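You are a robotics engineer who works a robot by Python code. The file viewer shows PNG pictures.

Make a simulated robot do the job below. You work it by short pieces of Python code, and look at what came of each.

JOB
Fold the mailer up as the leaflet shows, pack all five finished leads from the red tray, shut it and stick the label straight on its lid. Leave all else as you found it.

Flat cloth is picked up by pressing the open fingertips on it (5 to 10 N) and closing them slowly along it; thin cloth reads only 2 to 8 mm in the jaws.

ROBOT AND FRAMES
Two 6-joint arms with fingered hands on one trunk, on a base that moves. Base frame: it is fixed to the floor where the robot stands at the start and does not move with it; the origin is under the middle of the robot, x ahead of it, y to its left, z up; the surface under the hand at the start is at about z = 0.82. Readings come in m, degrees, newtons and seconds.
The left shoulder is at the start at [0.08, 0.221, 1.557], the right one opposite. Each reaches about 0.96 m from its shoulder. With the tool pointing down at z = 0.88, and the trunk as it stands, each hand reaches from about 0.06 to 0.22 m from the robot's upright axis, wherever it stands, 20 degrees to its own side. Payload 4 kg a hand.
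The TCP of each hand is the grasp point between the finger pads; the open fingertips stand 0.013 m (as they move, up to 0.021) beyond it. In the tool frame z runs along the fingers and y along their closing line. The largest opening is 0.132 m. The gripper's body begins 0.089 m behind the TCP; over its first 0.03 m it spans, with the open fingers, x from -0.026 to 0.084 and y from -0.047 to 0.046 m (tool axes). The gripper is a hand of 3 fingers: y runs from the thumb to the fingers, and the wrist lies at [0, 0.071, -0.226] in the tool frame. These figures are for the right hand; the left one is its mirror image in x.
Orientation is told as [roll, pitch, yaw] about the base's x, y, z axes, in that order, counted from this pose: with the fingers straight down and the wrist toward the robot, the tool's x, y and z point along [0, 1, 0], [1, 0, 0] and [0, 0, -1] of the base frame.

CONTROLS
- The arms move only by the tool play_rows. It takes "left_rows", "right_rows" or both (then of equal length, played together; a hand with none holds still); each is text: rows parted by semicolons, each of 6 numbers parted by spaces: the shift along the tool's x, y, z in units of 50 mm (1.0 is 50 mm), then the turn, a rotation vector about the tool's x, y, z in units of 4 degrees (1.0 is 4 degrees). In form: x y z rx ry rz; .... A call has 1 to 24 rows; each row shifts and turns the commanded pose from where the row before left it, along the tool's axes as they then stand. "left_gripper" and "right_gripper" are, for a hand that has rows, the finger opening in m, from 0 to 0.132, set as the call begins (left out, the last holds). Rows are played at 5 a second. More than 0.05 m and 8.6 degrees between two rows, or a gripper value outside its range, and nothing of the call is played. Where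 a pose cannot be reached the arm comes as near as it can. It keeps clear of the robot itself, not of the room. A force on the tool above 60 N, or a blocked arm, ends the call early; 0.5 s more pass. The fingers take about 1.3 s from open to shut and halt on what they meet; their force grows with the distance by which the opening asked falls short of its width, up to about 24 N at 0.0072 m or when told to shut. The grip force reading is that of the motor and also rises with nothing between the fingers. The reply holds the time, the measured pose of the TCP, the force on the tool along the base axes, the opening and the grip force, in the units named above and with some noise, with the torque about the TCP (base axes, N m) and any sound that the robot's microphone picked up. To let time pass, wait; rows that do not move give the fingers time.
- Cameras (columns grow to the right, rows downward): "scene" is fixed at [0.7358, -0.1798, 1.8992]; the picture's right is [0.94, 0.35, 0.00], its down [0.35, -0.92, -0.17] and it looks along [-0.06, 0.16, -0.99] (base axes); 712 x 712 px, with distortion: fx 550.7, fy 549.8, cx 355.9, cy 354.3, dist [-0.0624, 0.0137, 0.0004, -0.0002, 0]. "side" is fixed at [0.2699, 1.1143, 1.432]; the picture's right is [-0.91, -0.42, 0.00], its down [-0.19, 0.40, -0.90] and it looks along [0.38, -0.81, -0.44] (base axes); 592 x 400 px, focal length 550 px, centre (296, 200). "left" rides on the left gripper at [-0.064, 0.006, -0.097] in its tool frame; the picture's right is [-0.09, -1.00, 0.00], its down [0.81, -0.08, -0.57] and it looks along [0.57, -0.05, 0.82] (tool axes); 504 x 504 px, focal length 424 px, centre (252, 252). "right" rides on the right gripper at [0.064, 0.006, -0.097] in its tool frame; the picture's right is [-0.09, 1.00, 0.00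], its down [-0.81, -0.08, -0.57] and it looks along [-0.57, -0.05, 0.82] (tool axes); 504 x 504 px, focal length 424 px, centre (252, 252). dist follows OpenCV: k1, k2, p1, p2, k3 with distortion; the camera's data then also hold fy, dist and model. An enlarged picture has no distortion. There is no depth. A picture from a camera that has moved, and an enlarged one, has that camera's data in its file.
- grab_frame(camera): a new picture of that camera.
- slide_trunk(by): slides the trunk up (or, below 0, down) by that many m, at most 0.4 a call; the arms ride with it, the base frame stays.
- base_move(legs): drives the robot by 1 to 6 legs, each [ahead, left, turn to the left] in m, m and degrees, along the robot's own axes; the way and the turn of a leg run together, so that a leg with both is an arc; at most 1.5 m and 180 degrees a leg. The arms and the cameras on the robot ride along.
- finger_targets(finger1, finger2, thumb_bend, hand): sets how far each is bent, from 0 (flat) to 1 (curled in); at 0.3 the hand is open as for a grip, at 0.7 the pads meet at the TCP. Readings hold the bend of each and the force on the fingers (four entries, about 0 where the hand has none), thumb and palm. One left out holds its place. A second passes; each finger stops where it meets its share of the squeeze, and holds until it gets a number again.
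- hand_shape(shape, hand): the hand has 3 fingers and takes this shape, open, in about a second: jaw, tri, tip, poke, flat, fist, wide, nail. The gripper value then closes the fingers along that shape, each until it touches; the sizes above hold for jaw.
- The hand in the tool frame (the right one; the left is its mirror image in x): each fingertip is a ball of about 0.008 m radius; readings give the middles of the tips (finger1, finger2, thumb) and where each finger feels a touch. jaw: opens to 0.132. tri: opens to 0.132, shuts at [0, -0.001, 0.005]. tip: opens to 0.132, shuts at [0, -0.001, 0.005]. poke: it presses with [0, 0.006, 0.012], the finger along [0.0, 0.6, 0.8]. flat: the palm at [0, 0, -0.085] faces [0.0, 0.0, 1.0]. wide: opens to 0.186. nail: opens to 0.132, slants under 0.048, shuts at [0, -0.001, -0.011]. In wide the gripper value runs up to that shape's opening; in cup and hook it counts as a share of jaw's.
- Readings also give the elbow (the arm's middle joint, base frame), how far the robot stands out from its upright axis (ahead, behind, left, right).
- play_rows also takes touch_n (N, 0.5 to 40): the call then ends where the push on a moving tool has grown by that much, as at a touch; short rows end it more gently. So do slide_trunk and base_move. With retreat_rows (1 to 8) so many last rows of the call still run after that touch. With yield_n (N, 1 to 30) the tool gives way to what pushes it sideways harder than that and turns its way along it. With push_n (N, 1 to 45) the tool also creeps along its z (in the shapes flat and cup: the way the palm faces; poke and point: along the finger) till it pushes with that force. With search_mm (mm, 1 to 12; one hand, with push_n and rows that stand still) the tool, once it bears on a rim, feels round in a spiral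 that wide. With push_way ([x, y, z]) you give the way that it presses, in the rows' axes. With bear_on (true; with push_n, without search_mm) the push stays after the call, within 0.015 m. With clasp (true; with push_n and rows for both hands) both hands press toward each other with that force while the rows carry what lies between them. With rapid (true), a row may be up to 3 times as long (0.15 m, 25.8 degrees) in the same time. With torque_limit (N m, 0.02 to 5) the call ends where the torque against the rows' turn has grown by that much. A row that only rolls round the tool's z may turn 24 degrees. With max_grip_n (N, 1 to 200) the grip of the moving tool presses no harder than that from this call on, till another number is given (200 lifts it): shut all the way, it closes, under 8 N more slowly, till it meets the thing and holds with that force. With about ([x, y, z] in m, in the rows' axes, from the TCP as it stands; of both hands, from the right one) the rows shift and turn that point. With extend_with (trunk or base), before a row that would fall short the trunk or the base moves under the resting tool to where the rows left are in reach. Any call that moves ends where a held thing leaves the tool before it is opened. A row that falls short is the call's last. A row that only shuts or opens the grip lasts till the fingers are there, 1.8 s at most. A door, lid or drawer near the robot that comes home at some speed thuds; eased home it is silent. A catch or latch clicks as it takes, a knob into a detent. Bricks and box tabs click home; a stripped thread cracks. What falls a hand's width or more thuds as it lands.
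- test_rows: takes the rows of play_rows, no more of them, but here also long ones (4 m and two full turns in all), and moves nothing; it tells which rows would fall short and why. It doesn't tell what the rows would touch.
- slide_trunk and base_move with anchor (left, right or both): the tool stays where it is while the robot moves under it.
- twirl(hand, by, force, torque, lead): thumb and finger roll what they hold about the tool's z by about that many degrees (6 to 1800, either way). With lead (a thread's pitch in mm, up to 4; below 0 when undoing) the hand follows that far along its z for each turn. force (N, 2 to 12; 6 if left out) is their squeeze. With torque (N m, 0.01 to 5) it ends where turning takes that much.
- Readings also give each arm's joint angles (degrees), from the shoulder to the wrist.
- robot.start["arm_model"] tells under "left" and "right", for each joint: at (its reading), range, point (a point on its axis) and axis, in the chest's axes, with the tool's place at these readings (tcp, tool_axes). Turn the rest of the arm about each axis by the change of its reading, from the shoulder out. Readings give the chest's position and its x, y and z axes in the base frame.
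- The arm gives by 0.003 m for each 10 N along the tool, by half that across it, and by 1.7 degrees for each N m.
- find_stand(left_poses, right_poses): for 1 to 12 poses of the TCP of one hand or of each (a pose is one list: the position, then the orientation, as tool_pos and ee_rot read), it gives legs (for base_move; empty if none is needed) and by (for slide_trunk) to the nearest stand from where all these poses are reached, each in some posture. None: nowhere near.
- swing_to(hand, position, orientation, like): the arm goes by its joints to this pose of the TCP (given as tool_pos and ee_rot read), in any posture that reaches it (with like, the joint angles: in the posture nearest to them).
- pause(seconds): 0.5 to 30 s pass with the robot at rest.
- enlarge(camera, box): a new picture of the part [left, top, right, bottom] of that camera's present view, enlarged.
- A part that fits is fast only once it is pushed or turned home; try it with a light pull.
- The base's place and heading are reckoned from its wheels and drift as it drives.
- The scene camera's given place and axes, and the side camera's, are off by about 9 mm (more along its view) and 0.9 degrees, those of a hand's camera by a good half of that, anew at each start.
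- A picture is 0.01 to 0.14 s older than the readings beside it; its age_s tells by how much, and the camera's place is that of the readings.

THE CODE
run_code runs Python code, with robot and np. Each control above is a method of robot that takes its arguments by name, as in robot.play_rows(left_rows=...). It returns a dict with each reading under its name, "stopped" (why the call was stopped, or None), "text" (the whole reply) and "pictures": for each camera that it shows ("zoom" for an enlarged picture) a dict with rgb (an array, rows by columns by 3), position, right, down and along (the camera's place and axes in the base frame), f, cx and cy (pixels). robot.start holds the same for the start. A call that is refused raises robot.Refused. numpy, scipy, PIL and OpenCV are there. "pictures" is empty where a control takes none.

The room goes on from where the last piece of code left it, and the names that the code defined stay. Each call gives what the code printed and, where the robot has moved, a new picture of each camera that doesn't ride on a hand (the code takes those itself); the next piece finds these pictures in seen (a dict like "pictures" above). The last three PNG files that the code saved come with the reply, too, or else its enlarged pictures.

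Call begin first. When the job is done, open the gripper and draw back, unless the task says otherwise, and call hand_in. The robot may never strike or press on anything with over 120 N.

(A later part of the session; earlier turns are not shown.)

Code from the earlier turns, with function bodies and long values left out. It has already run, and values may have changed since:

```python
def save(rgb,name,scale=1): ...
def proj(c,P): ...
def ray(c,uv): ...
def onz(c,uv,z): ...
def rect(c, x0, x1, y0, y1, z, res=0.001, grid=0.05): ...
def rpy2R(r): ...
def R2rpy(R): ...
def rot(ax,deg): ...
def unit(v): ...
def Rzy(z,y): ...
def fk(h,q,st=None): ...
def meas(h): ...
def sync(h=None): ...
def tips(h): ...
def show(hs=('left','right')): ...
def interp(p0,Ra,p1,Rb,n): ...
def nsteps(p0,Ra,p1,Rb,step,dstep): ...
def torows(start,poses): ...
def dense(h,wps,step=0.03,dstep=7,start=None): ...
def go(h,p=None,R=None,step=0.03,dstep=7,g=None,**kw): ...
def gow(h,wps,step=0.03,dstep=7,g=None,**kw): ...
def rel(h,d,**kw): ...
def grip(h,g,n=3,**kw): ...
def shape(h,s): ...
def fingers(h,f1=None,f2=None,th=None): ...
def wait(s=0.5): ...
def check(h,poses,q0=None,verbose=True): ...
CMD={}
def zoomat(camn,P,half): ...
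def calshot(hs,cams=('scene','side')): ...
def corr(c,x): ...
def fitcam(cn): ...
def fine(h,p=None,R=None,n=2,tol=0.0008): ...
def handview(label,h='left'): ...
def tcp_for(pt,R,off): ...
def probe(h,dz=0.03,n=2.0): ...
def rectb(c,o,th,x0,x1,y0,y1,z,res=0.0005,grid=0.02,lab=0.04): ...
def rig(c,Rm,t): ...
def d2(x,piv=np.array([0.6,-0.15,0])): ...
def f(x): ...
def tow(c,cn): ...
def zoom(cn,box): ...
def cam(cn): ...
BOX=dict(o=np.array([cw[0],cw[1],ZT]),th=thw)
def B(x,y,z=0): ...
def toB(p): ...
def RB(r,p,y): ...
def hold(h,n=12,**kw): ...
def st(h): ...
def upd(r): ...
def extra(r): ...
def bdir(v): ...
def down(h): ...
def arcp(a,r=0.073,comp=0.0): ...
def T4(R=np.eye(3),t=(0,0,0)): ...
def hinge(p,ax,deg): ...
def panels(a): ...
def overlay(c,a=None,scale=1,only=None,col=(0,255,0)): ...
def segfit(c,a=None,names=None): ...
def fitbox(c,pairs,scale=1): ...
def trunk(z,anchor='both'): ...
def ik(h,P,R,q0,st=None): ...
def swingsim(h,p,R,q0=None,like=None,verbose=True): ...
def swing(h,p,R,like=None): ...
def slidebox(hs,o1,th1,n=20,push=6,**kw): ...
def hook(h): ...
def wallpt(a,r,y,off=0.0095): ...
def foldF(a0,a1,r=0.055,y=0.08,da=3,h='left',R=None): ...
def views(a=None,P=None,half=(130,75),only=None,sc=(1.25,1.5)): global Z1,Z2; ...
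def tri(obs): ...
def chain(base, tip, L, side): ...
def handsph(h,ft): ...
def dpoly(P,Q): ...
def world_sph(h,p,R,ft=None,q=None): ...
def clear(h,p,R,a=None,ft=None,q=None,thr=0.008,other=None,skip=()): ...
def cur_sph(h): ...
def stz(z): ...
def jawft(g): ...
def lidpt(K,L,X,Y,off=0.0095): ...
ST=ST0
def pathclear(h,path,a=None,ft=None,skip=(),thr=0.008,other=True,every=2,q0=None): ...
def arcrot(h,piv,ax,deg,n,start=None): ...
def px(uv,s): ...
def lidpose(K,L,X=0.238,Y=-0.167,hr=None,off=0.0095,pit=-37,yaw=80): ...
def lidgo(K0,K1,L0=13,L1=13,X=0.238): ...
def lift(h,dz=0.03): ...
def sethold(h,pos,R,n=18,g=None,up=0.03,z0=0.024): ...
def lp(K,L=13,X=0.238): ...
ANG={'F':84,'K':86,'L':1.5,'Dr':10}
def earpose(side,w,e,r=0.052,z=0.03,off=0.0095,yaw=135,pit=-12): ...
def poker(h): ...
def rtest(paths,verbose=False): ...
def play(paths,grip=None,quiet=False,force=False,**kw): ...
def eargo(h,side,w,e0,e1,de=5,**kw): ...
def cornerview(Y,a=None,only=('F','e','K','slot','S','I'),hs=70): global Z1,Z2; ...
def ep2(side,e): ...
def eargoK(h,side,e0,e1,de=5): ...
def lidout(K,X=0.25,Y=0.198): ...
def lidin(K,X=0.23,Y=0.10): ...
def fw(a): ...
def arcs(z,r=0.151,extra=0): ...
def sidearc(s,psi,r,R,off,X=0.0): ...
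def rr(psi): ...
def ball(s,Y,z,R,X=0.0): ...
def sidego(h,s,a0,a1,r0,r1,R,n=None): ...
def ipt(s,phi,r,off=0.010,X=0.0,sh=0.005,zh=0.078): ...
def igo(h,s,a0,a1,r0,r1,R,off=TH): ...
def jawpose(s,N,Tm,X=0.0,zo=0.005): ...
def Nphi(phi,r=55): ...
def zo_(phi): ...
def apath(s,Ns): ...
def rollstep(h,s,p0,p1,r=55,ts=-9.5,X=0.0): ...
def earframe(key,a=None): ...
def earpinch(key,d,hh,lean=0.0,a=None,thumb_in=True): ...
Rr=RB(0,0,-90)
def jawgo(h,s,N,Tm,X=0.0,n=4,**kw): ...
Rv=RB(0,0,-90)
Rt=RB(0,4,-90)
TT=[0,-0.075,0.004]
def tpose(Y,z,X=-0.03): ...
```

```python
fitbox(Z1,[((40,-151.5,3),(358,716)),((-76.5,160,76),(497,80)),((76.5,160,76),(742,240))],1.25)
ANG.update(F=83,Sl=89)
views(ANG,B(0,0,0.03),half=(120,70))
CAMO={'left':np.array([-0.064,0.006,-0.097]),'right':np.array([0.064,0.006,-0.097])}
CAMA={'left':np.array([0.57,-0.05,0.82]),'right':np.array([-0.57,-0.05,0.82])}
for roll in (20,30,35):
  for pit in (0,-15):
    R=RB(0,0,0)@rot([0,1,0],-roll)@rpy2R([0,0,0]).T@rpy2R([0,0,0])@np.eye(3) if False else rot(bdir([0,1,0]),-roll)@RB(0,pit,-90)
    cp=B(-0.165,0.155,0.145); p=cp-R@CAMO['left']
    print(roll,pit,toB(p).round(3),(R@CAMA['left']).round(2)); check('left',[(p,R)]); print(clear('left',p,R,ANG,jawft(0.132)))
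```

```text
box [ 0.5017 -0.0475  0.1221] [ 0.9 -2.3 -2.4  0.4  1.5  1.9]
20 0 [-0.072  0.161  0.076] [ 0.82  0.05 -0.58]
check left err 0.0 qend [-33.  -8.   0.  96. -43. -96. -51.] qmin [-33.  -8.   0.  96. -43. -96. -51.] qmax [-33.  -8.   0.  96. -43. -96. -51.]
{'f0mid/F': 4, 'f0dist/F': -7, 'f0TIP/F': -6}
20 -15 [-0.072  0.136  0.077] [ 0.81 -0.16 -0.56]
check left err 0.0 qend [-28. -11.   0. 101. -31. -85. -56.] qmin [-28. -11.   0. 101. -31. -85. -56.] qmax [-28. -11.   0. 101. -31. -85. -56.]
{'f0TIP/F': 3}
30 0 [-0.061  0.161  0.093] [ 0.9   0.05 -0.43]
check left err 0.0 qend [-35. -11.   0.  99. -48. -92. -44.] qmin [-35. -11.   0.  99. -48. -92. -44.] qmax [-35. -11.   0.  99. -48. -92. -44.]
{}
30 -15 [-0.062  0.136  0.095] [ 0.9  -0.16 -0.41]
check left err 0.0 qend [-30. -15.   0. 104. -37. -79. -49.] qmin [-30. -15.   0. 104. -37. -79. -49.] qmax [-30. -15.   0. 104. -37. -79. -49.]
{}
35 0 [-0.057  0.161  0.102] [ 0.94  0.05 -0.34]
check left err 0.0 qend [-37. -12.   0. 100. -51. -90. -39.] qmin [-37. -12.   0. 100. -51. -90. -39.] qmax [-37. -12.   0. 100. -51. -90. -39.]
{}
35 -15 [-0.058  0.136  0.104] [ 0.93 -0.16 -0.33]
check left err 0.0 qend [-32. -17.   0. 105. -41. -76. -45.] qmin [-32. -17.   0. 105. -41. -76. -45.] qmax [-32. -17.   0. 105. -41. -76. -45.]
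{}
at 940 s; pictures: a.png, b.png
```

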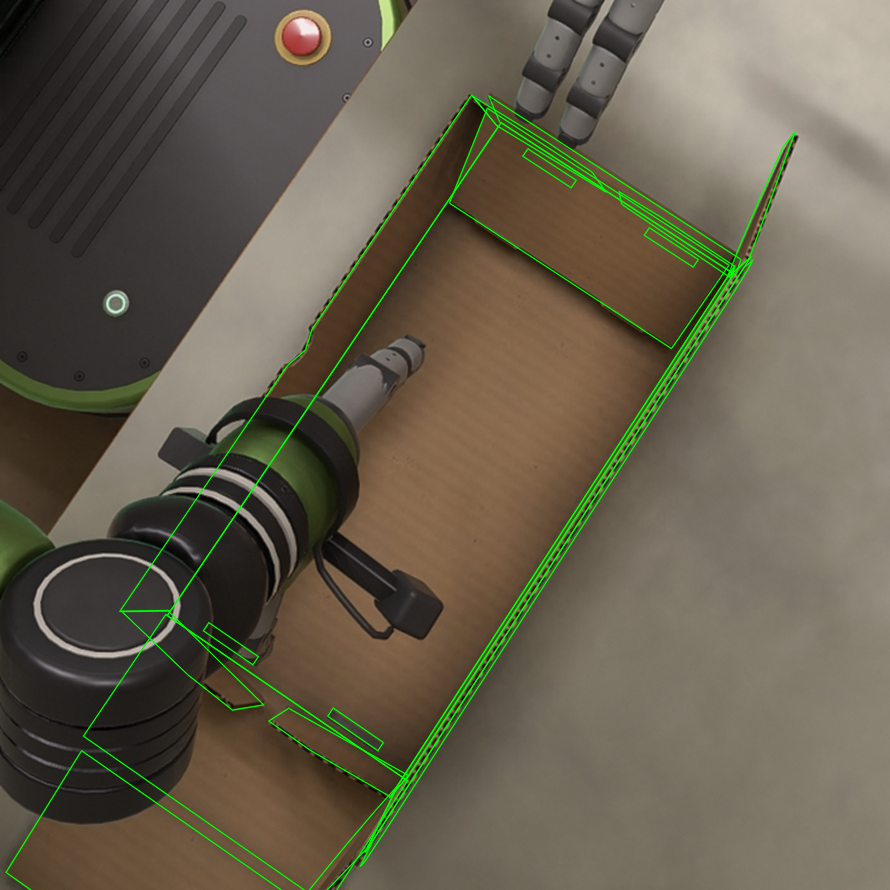

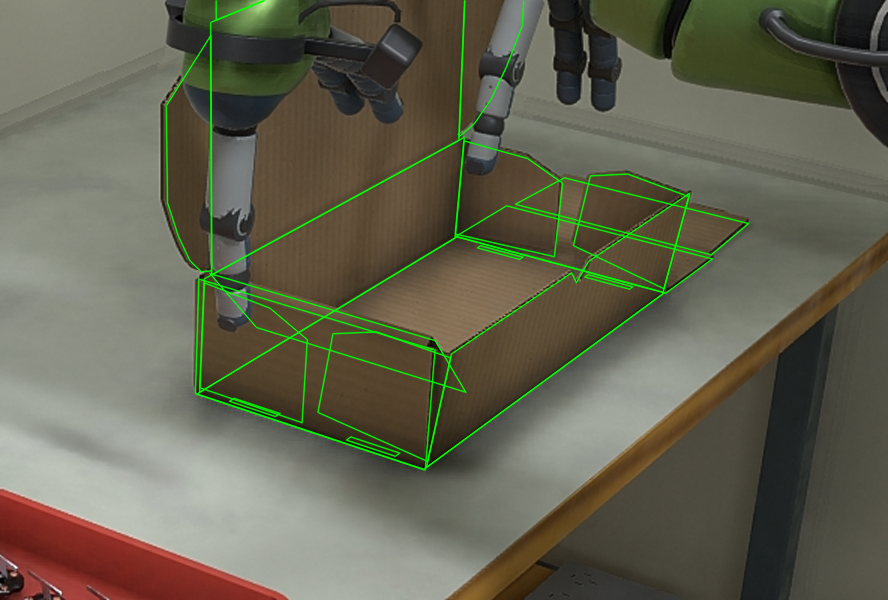

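```python
go('right',B(-0.03,-0.09,0.14),RB(0,0,-90),quiet=True)
R=rot(bdir([0,1,0]),-35)@RB(0,0,-90); cp=B(-0.170,0.150,0.135); p=cp-R@CAMO['left']
pl=[(p+[0,0,0.04],R),(p,R)]
pathclear('left',dense('left',pl),ANG,jawft(0.132))
gow('left',pl,quiet=True); wait(0.6)
c=cam('left'); save(overlay(c,ANG,1.6,('F','S','I','e')),'a.png')
uv=proj(c,B(-0.074,0.152,0.070))[0]; print(uv)
z=zoom('left',[int(uv[0]-60),int(uv[1]-60),int(uv[0]+60),int(uv[1]+60)]); ZP=z; save(np.clip(z['rgb']*1.5,0,255).astype(np.uint8),'b.png',1.7)
```

```text
path left err 0 qmin [ -38.  -13.    0.   98.  -51. -102.  -87.] qmax [ -3.  -1.   0. 111. -15. -90. -37.] {}
[242.7739 149.9252]
at 944 s; pictures: scene, side, a.png, b.png
```

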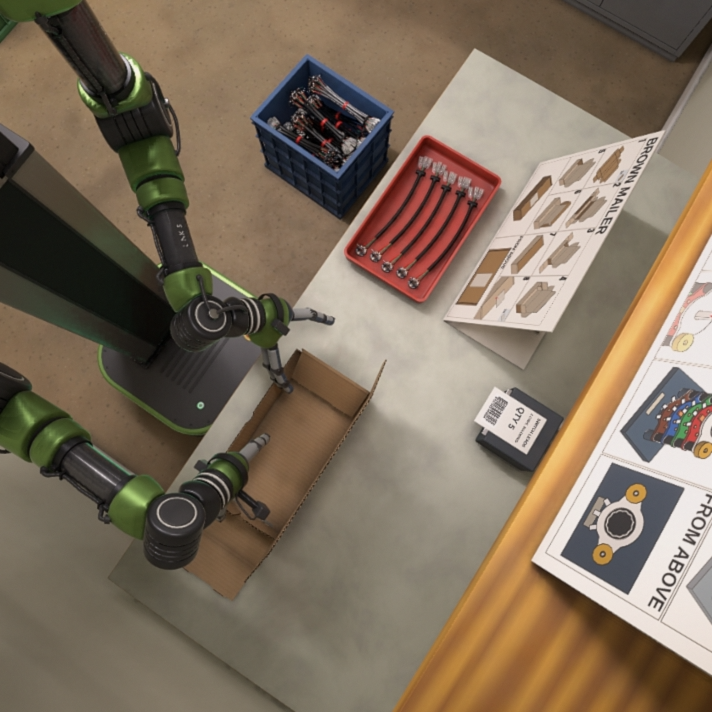

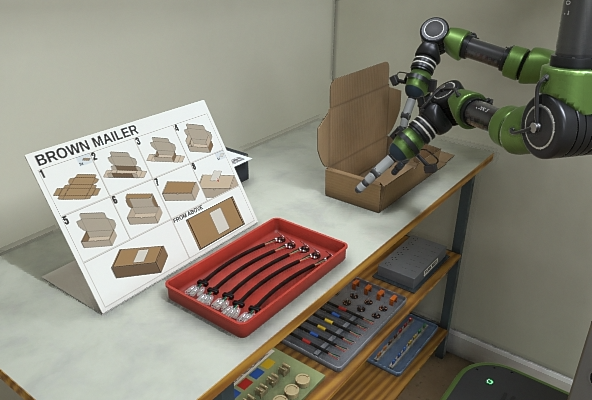

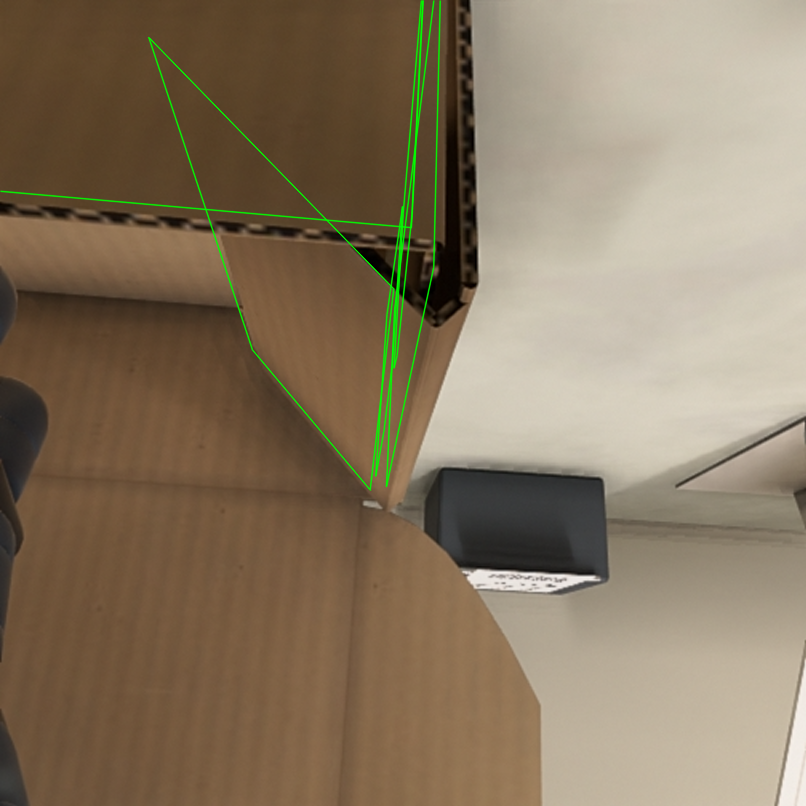

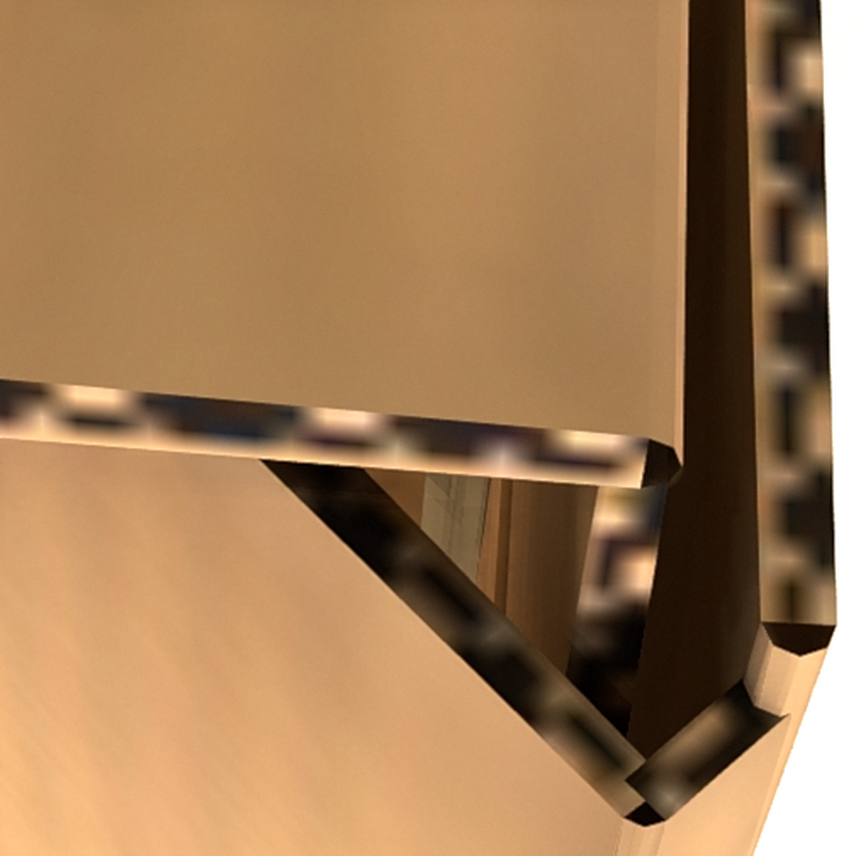

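```python
def onX(c,uv,X):
    o=c['position']; d=ray(c,uv); d=np.array(d).reshape(-1)[-3:]
    ob=toB(o); db=d@rot([0,0,1],BOX['th']); return ob+db*(X-ob[0])/db[0]
try:
    for nm,uv,X in (('walltop',(660,463),-0.0854),('Stop',(797,628),-0.0765),('strip0',(762,697),-0.073),('strip1',(645,800),-0.073),('I',(310,465),-0.073)):
        print(nm,(onX(ZP,np.array(uv)/1.7,X)*1000).round(1))
except Exception as e: print('err',e)
sync('left'); p,R=CMD['left']
Rl=RB(0,-28,-90)
gow('left',[(p+[0,0,0.04],R),ball(1,0.16,0.15,Rl)],quiet=True)
hook('left')
ANG['eFr']=80
p,R=earpinch('eFr',0.040,0.050)
gow('right',[(p+[0,0,0.07],R)],g=0.04,quiet=True); fine('right'); go('right',p,R,step=0.01,touch_n=3,quiet=True); fine('right',p,R); st('right')
go('left',*ball(1,0.130,0.105,Rl),quiet=True); fine('left'); st('left')
save(overlay(zoomat('scene',B(0,-0.16,0.04),60),ANG,1.25,('F','e','K','slot')),'a.png')
Z2=zoomat('side',B(0,0.155,0.07),30); save(Z2['rgb'],'b.png',1.5)
```

```text
walltop [-85.4 159.4  77.8]
Stop [-76.5 165.4  78.3]
strip0 [-73.  164.7  79.3]
strip1 [-73.  160.5  83.9]
I [-73.  147.5  71.1]
[[-0.013, 0.093, -0.0057], [0.0122, 0.0912, -0.0061], [-0.0005, -0.0104, -0.0123]]
r tips [[-35.6, -187.7, 59.2], [-59.7, -184.2, 57.3], [-38.0, -130.8, 61.1]] F [-1.1  0.3 -0.2] ff [0.0, 0.1, 0.1, 0.0, 0.1, 0.1] touch None
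l tips [[-12.4, 30.4, 159.2], [11.9, 29.8, 160.2], [0.3, 130.5, 105.1]] F [ 0.2 -0.1  0. ] ff [0.0, 0.1, 0.1, 0.1, 0.1, 0.1] touch None
at 969 s; pictures: scene, side, a.png, b.png
```

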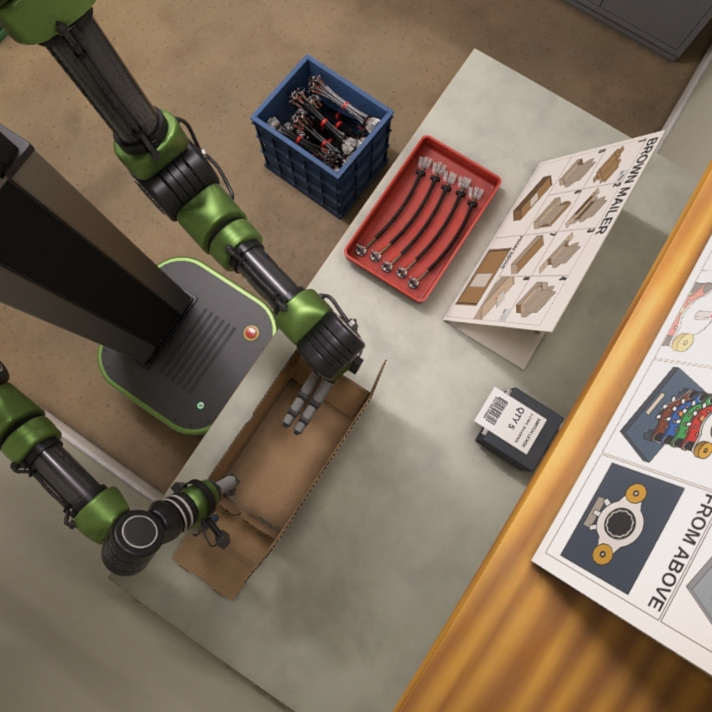

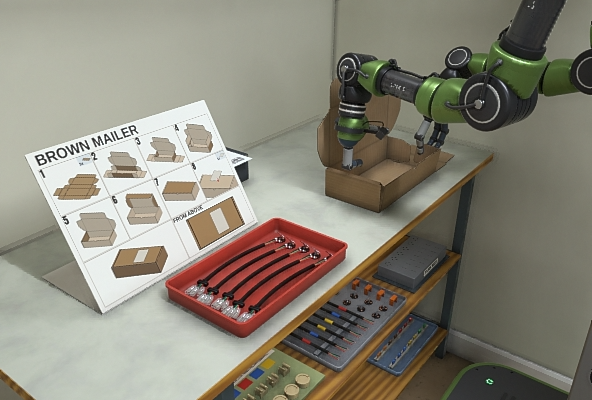

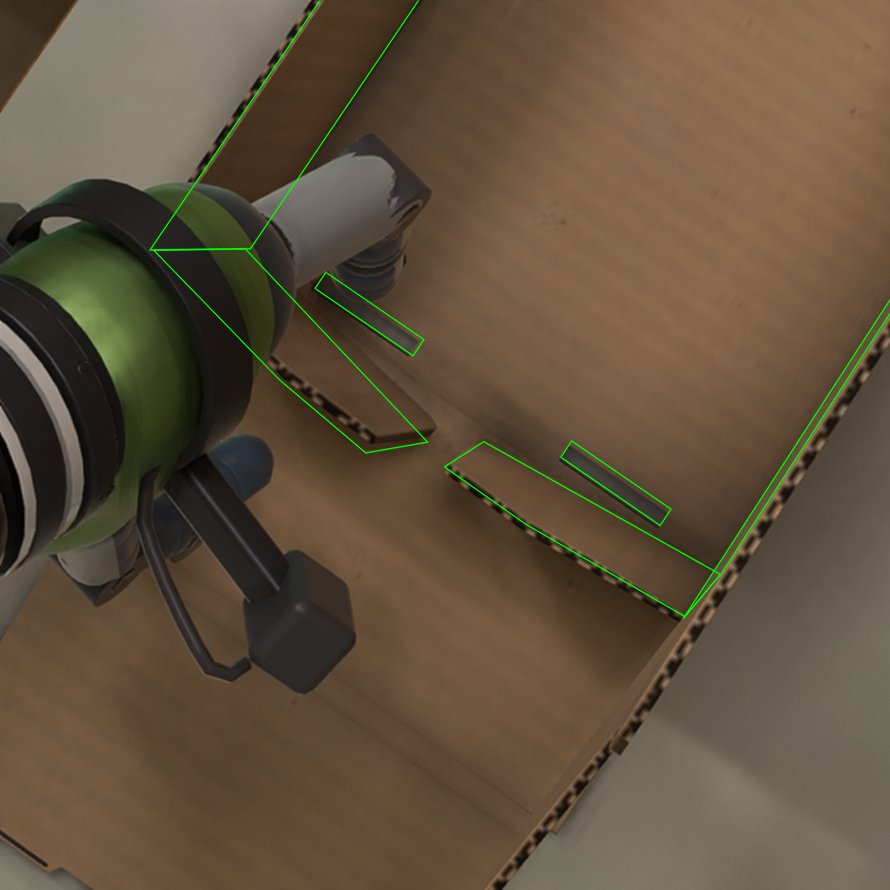

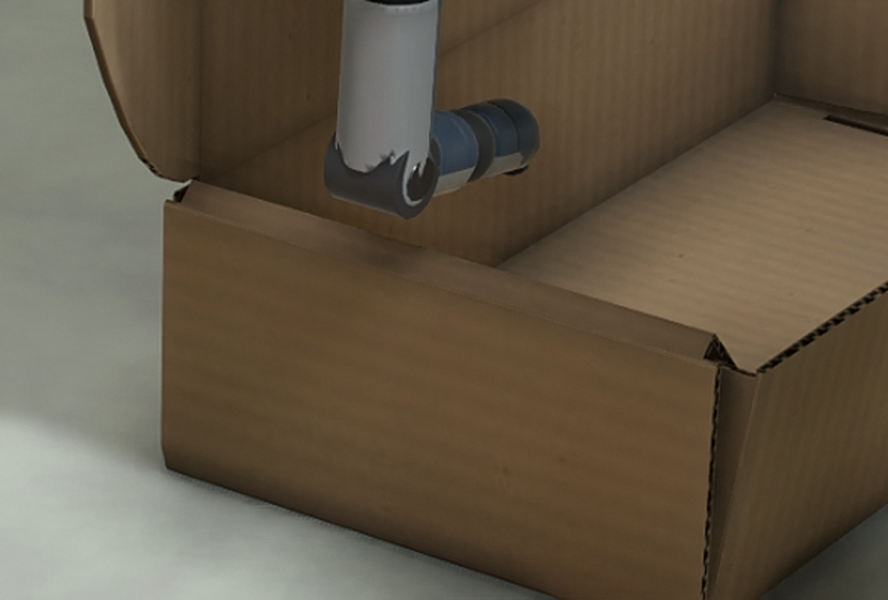

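```python
print((onX(Z2,np.array([382,178])/1.5,0)*1000).round(1),(onX(Z2,np.array([512,135])/1.5,0)*1000).round(1))
ANG['eFr']=82
grip('right',0.0,6,max_grip_n=16,quiet=True)
pl=[earpinch('eFr',0.040,0.050,a={**ANG,'F':F}) for F in np.linspace(83,92.5,6)[1:]]
play({'right':pl+[pl[-1]]*3},quiet=True); st('right'); ANG['F']=90
go('left',*ball(1,0.118,0.097,Rl),quiet=True); fine('left')
rel('left',[0,0,-0.014],step=0.002,touch_n=3,quiet=True); st('left'); sync('left')
pw=(Rl.T@np.array([0,0,-1.0])).round(3).tolist()
for n in (12,22):
    r=play({'left':[CMD['left']]*8},push_n=n,push_way=pw,quiet=True); print(n,extra(r),ST['left_mean force']); st('left'); sync('left')
Z2=zoomat('side',B(0,0.155,0.06),30); save(Z2['rgb'],'b.png',1.5)
save(overlay(zoomat('scene',B(0,0.14,0.04),60),ANG,1.25,('F','K','slot','S')),'a.png')
```

```text
[  0.  187.5 112.4] [  0.  128.1 104.1]
r tips [[-22.4, -170.9, 54.7], [-45.9, -167.6, 54.7], [-31.7, -154.7, 56.3]] F [1.  0.2 1.7] ff [7.4, 6.9, 0.0, 0.1, 14.3, 0.0] touch [[-23.2, -165.4, 54.8], [-44.9, -162.0, 55.0], [-33.8, -160.7, 56.1]]
l tips [[-11.3, 17.7, 138.1], [13.0, 17.3, 139.2], [0.1, 117.9, 84.2]] F [-0.3 -0.4  0.4] ff [0.0, 0.0, 0.0, 0.0, 0.3, 0.0] touch [None, None, [0.7, 160.5, 80.5]]
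12  [-2.51, 0.36, 10.02]
l tips [[-11.5, 17.3, 135.5], [12.8, 17.0, 136.6], [0.3, 118.3, 84.4]] F [-3.3  0.6 11.2] ff [0.1, 0.0, 0.1, 0.0, 11.0, 0.0] touch [None, None, [0.6, 160.4, 80.7]]
22  [-5.23, 1.15, 19.62]
l tips [[-10.5, 17.0, 130.2], [13.8, 16.7, 131.4], [0.6, 118.6, 83.0]] F [-5.3  1.8 20.8] ff [0.0, 0.0, 0.0, 0.0, 20.9, 0.0] touch [None, None, [0.6, 159.8, 78.7]]
at 982 s; pictures: scene, side, b.png, a.png
```

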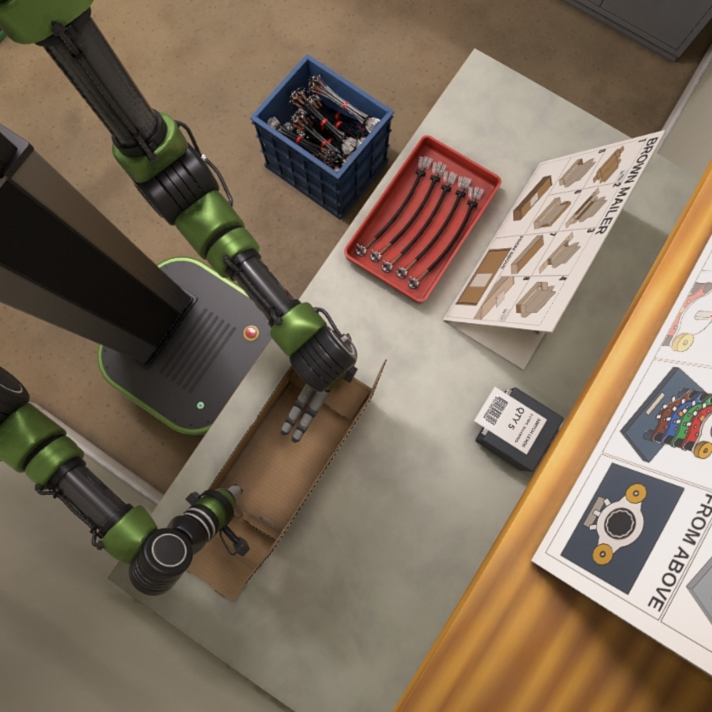

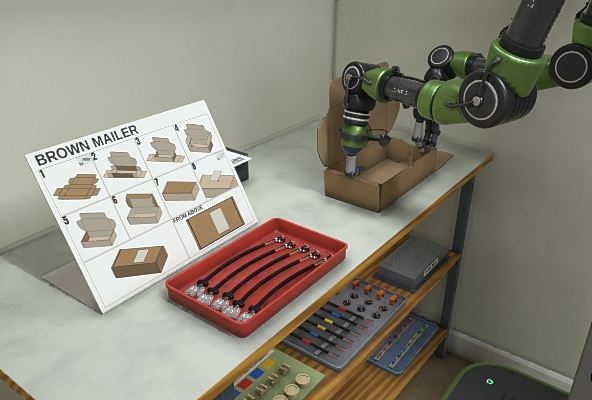

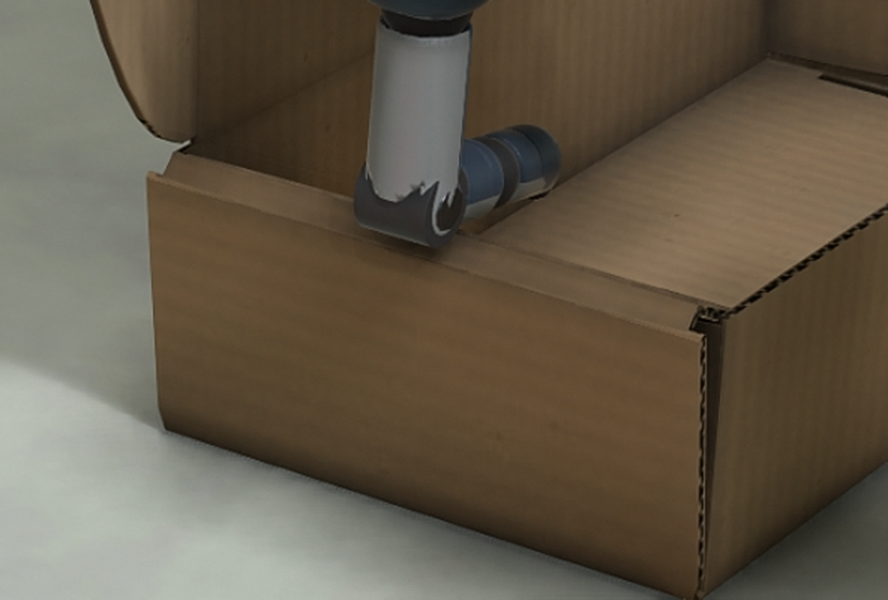

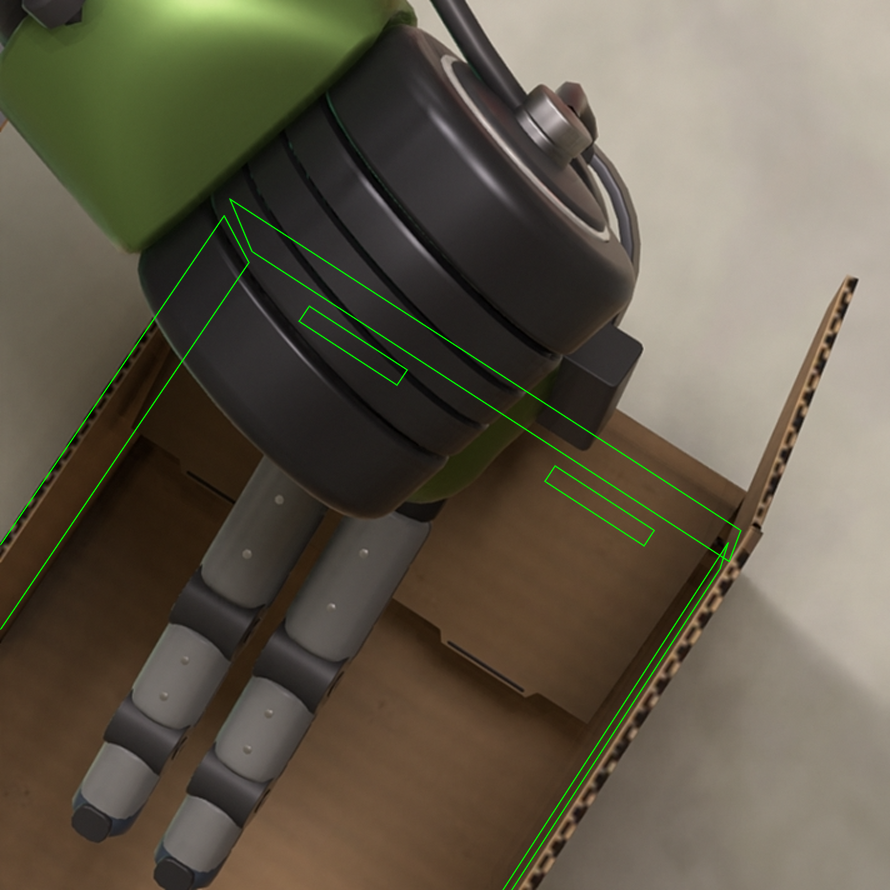

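```python
p,R=CMD['left']
pl=[(p+bdir([0,-0.008*k/4,0]),R) for k in range(1,5)]
r=play({'left':pl+[pl[-1]]*3},push_n=18,push_way=pw,quiet=True); print(extra(r),ST['left_mean force']); st('left'); sync('left')
for n in (28,36):
    r=play({'left':[CMD['left']]*8},push_n=n,push_way=pw,quiet=True); print(n,extra(r),ST['left_mean force']); st('left'); sync('left')
st('right')
Z2=zoomat('side',B(0,0.155,0.06),30); save(Z2['rgb'],'b.png',1.5)
save(overlay(zoomat('scene',B(0,0.14,0.04),60),ANG,1.25,('F','K','slot','S')),'a.png')
```

```text
[-3.53, -0.22, 17.05]
l tips [[-10.8, 9.1, 128.9], [13.5, 8.8, 130.0], [0.8, 110.2, 78.7]] F [-3.6 -0.6 17.5] ff [0.0, 0.0, 0.1, 0.1, 16.8, 0.0] touch [None, None, [0.2, 154.7, 77.1]]
28  [-4.94, -2.91, 24.27]
l tips [[-10.8, 8.3, 124.6], [13.4, 8.1, 126.0], [0.8, 107.5, 80.4]] F [-5.9 -2.3 26.3] ff [0.1, 0.0, 0.1, 0.0, 26.3, 0.0] touch [None, None, [-0.2, 151.7, 75.9]]
36  [-6.5, -0.23, 33.6]
l tips [[-10.2, 8.8, 122.0], [14.1, 8.6, 123.4], [0.8, 107.0, 83.5]] F [-6.2  2.9 35.1] ff [0.0, 0.0, 0.0, 0.0, 34.9, 0.1] touch [None, None, [0.3, 150.7, 75.9]]
r tips [[-25.0, -170.2, 55.6], [-47.8, -168.2, 56.0], [-34.9, -154.0, 55.8]] F [0.3 0.4 0.6] ff [7.6, 6.0, 0.1, 0.0, 14.1, 0.0] touch [[-24.3, -165.9, 54.8], [-46.1, -162.7, 56.3], [-35.8, -161.1, 55.7]]
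at 988 s; pictures: scene, side, b.png, a.png
```

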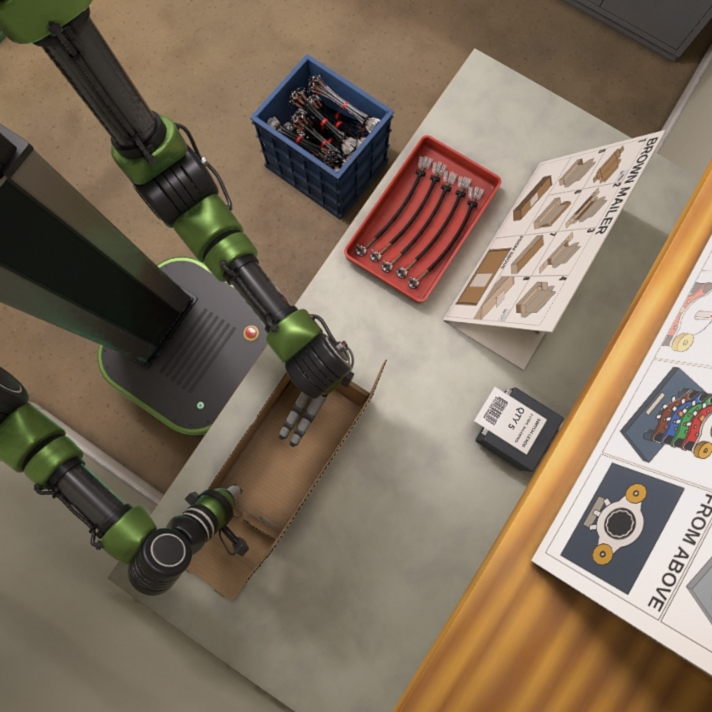

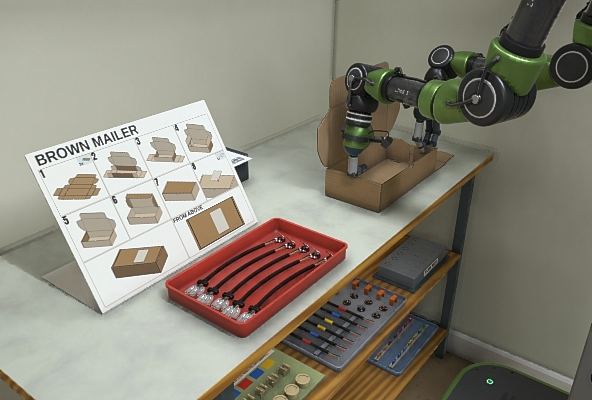

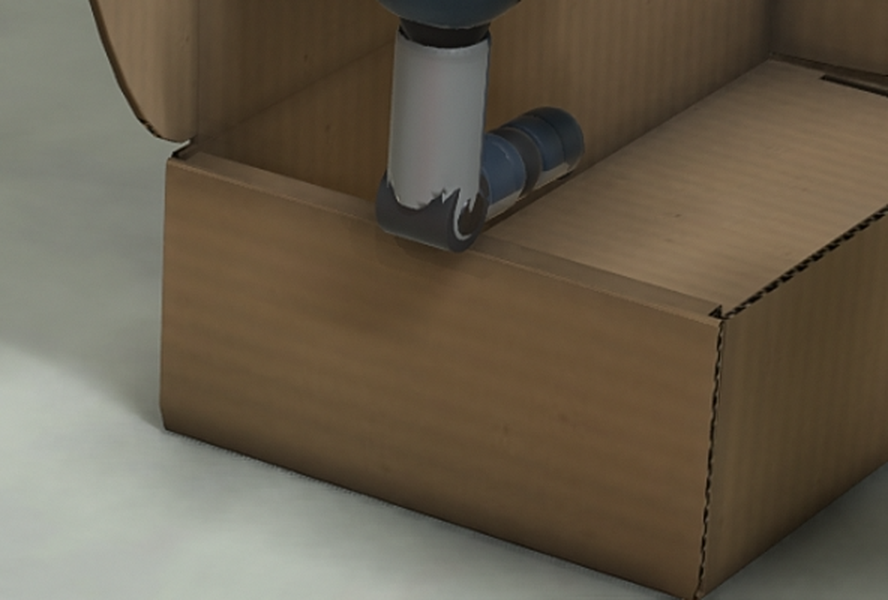

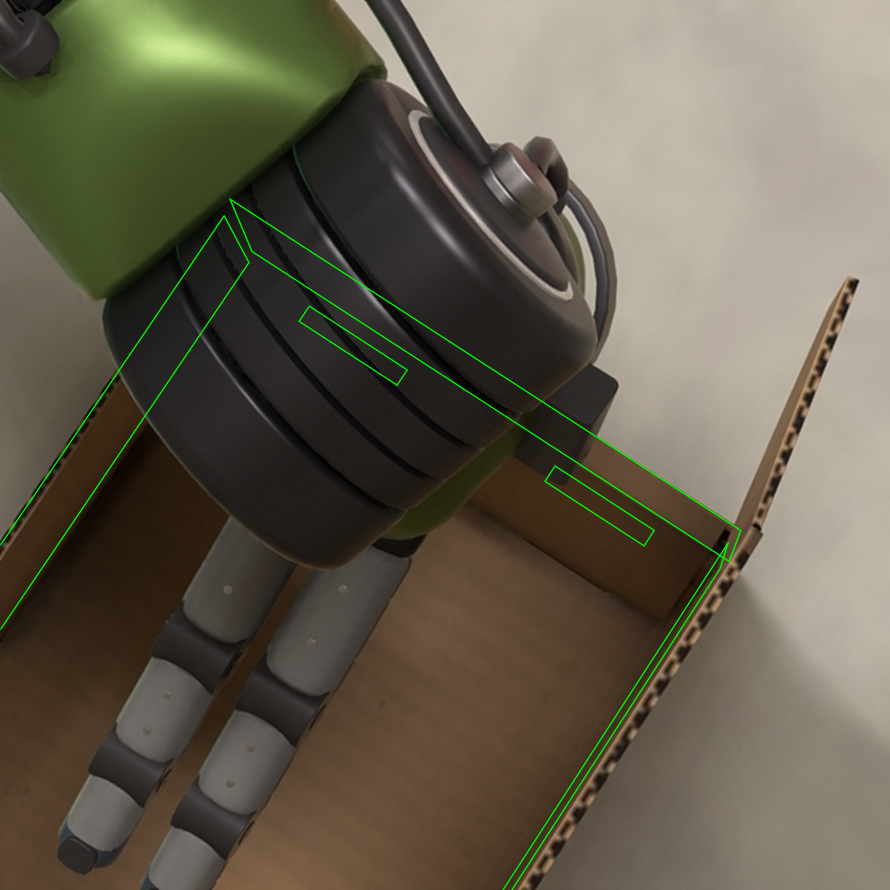

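```python
r=play({'left':[CMD['left']]*6},push_n=28,push_way=pw,quiet=True); sync('left')
for i in range(2): fingers('left',0.5,0.5)
st('left'); print(ST['left_fingertips'])
grip('right',0.04,5,quiet=True); sync('right'); rel('right',[0,0,0.065],step=0.015,quiet=True)
go('right',B(-0.045,-0.07,0.125),RB(0,0,-90),g=0.132,quiet=True)
for i in range(2): fingers('right',0.3,0.3,0.0)
print(ST['right_fingertips']); ft=np.array(ST['right_fingertips'])
Rt=RB(0,-2,-90); TT=ft[2]
def tpose(Y,z,X=-0.048): return tcp_for(B(X,Y,z),Rt,TT),Rt
ANG['Il']=168
pathclear('right',dense('right',[tpose(0.07,0.13),tpose(0.07,0.04),tpose(0.11,0.034),tpose(0.145,0.034)]),ANG,ft,skip=('Il',),thr=0.012)
print(toB(tpose(0.145,0.034)[0])); st('left')
cornerview(0.1,hs=80)
```

```text
l tips [[-8.7, 56.8, 80.2], [14.5, 57.1, 80.5], [2.6, 107.2, 88.1]] F [-4.   4.7 27.3] ff [0.0, 0.0, 0.0, 0.1, 27.7, 0.0] touch [None, None, [2.0, 151.8, 76.3]]
[[-0.0116, 0.0423, 0.006], [0.0116, 0.0423, 0.006], [0.0005, 0.0003, -0.0227]]
[[0.0115, 0.0742, 0.0055], [-0.0123, 0.0739, 0.0044], [0.0006, -0.1053, -0.0149]]
path right err 0 qmin [-22.   0.   0.  74.  37. -91.  94.] qmax [ -8.   6.   0.  97.  39. -69. 101.] {'thTIP/other f0prox': 23, 'f1TIP/F': 6, 'thdist/other f0mid': 22, 'f1prox/F': 5, 'f1mid/F': 5, 'f1dist/F': 6, 'thdist/other f0TIP': 27, 'f0TIP/base': 8, 'f1TIP/base': 9, 'f0TIP/table': 12, 'thprox/other f0dist': 20, 'thTIP/eFl': 1, 'thTIP/Sl': 4, 'palm/other f0prox': 2}
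[-0.0486  0.0392  0.0228]
l tips [[-9.9, 59.9, 78.3], [13.1, 59.9, 78.5], [1.5, 107.4, 91.8]] F [-2.8  4.5 25.6] ff [0.0, 0.1, 0.0, 0.1, 26.4, 0.0] touch [None, None, [0.3, 154.3, 76.3]]
at 1000 s; pictures: scene, side, a.png, b.png
```

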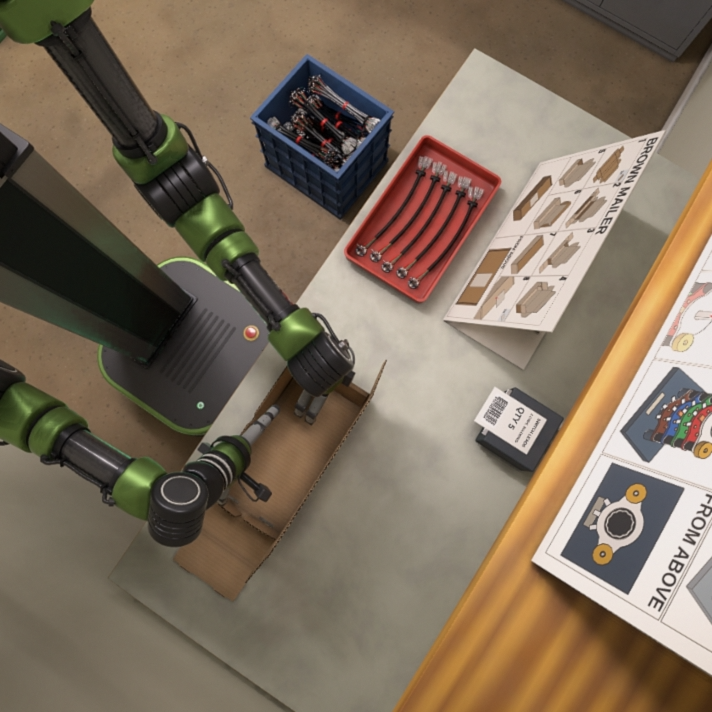

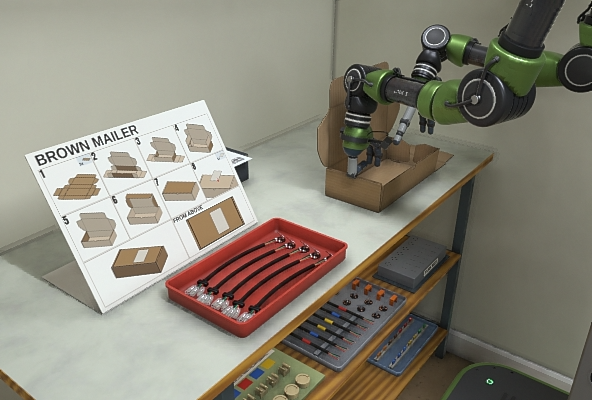

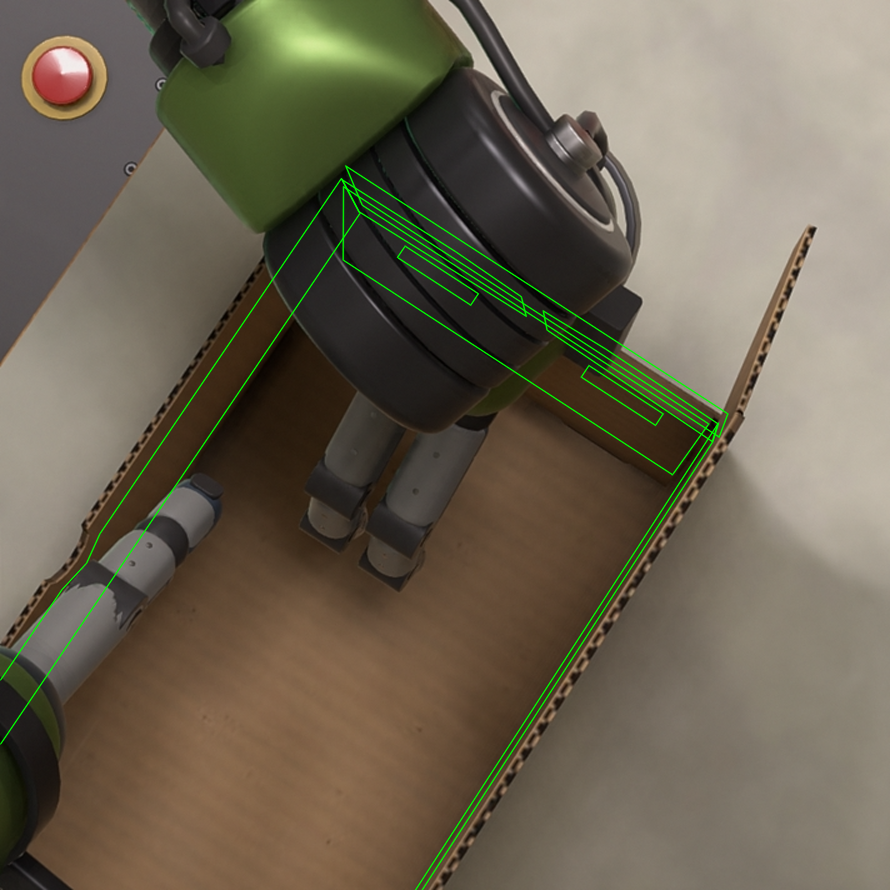

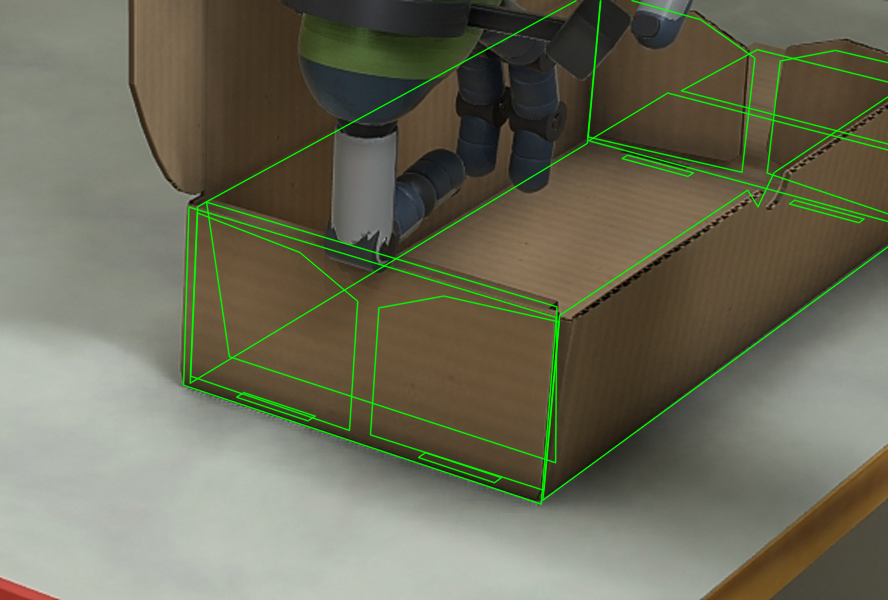

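```python
for i in range(2): fingers('left',0.68,0.68)
st('left'); ANG['F']=86
pathclear('right',dense('right',[tpose(0.04,0.13),tpose(0.06,0.04),tpose(0.11,0.034),tpose(0.145,0.034)]),ANG,ft,skip=('Il',),thr=0.012)
gow('right',[tpose(0.04,0.13),tpose(0.06,0.04),tpose(0.10,0.034)],quiet=True); st('right')
for Y in (0.120,0.130,0.136,0.142,0.147):
    pl=dense('right',[tpose(Y,0.034)],step=0.003); r=play({'right':pl+[pl[-1]]*3},quiet=True); print(Y,ST['right_mean force'],extra(r),end=' '); st('right'); print('   ',end=''); st('left')
    if 'click' in r['text'] or ST['left_ft_force'][2]<8: break
cornerview(0.1,hs=80)
```

```text
l tips [[-9.8, 85.5, 67.2], [13.3, 86.9, 66.7], [1.7, 108.0, 91.9]] F [-2.8  4.  25.6] ff [0.0, 0.0, 0.0, 0.1, 26.2, 0.0] touch [None, None, [0.5, 155.2, 75.4]]
path right err 0 qmin [-22.  -0.   0.  74.  38. -92.  93.] qmax [ -7.   6.   0.  98.  38. -69. 101.] {'f1TIP/F': 7, 'f1prox/F': 10, 'f1mid/F': 9, 'f1dist/F': 8, 'f0TIP/base': 8, 'f1TIP/base': 9, 'f0TIP/table': 12, 'thprox/other f0dist': 21, 'thTIP/eFl': 1, 'thTIP/Sl': 4, 'palm/other f0prox': 9}
r tips [[-36.3, -78.0, 18.0], [-60.1, -77.7, 19.0], [-47.2, 102.0, 32.4]] F [-0.3  0.  -0.3] ff [0.0, 0.0, 0.0, 0.0, 0.0, 0.0] touch None
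0.12 [0.26, -0.01, 0.29]  r tips [[-36.7, -58.5, 19.1], [-60.5, -58.2, 20.1], [-47.6, 121.5, 33.8]] F [ 0.7  0.2 -0.4] ff [0.1, 0.1, 0.1, 0.0, 0.0, 0.0] touch None
   l tips [[-9.8, 85.6, 67.1], [13.3, 87.0, 66.6], [0.9, 108.6, 92.8]] F [-3.   3.8 25.5] ff [0.0, 0.0, 0.0, 0.0, 25.9, 0.0] touch [None, None, [0.3, 155.3, 75.4]]
0.13 [0.05, -5.65, 2.0]  r tips [[-37.0, -50.0, 17.3], [-60.8, -49.7, 18.4], [-47.9, 127.2, 32.9]] F [ 1.1 -7.1  1.5] ff [0.0, 0.0, 0.1, 0.0, 7.7, 0.1] touch [None, None, [-49.1, 137.4, 31.1]]
   l tips [[-9.7, 85.4, 67.1], [13.4, 86.8, 66.6], [1.0, 108.4, 92.8]] F [-3.3  6.1 25.4] ff [0.0, 0.1, 0.0, 0.1, 25.6, 0.1] touch [None, None, [0.7, 154.2, 75.5]]
0.136 [-0.22, -8.03, 5.04]  r tips [[-36.6, -42.0, 17.6], [-60.4, -41.7, 18.6], [-48.1, 125.3, 26.0]] F [ 0.4 -3.3  1.6] ff [0.0, 0.0, 0.0, 0.0, 3.8, 0.0] touch [None, None, [-48.4, 135.6, 22.3]]
   l tips [[-9.8, 85.8, 67.1], [13.3, 87.2, 66.5], [1.1, 108.8, 92.8]] F [-2.3  4.5 24.3] ff [0.1, 0.1, 0.1, 0.0, 25.4, 0.1] touch [None, None, [1.4, 154.3, 75.5]]
0.142 [-0.19, -12.25, 0.9]  r tips [[-37.8, -39.7, 18.8], [-61.6, -39.3, 19.8], [-50.0, 130.5, 26.9]] F [ -0.1 -11.6   2.5] ff [0.1, 0.0, 0.0, 0.1, 11.5, 0.0] touch [None, None, [-43.8, 140.8, 23.1]]
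   l tips [[-8.7, 85.4, 68.3], [14.4, 86.8, 67.7], [2.0, 109.7, 94.5]] F [-1.   9.2 25.1] ff [0.1, 0.0, 0.0, 0.0, 26.4, 0.1] touch [None, None, [1.9, 153.3, 77.0]]
0.147 [-0.68, -15.5, 1.11]  r tips [[-37.5, -36.9, 17.1], [-61.3, -36.5, 18.2], [-49.2, 135.0, 26.0]] F [ -1.2 -15.1   0.9] ff [0.0, 0.0, 0.0, 0.0, 15.0, 0.0] touch [None, None, [-42.7, 145.7, 23.9]]
   l tips [[-8.3, 86.1, 69.9], [14.8, 87.5, 69.4], [2.9, 110.7, 95.0]] F [-0.5 10.2 25.2] ff [0.1, 0.1, 0.0, 0.1, 27.3, 0.0] touch [None, None, [3.1, 156.7, 77.8]]
at 1013 s; pictures: scene, side, a.png, b.png
```

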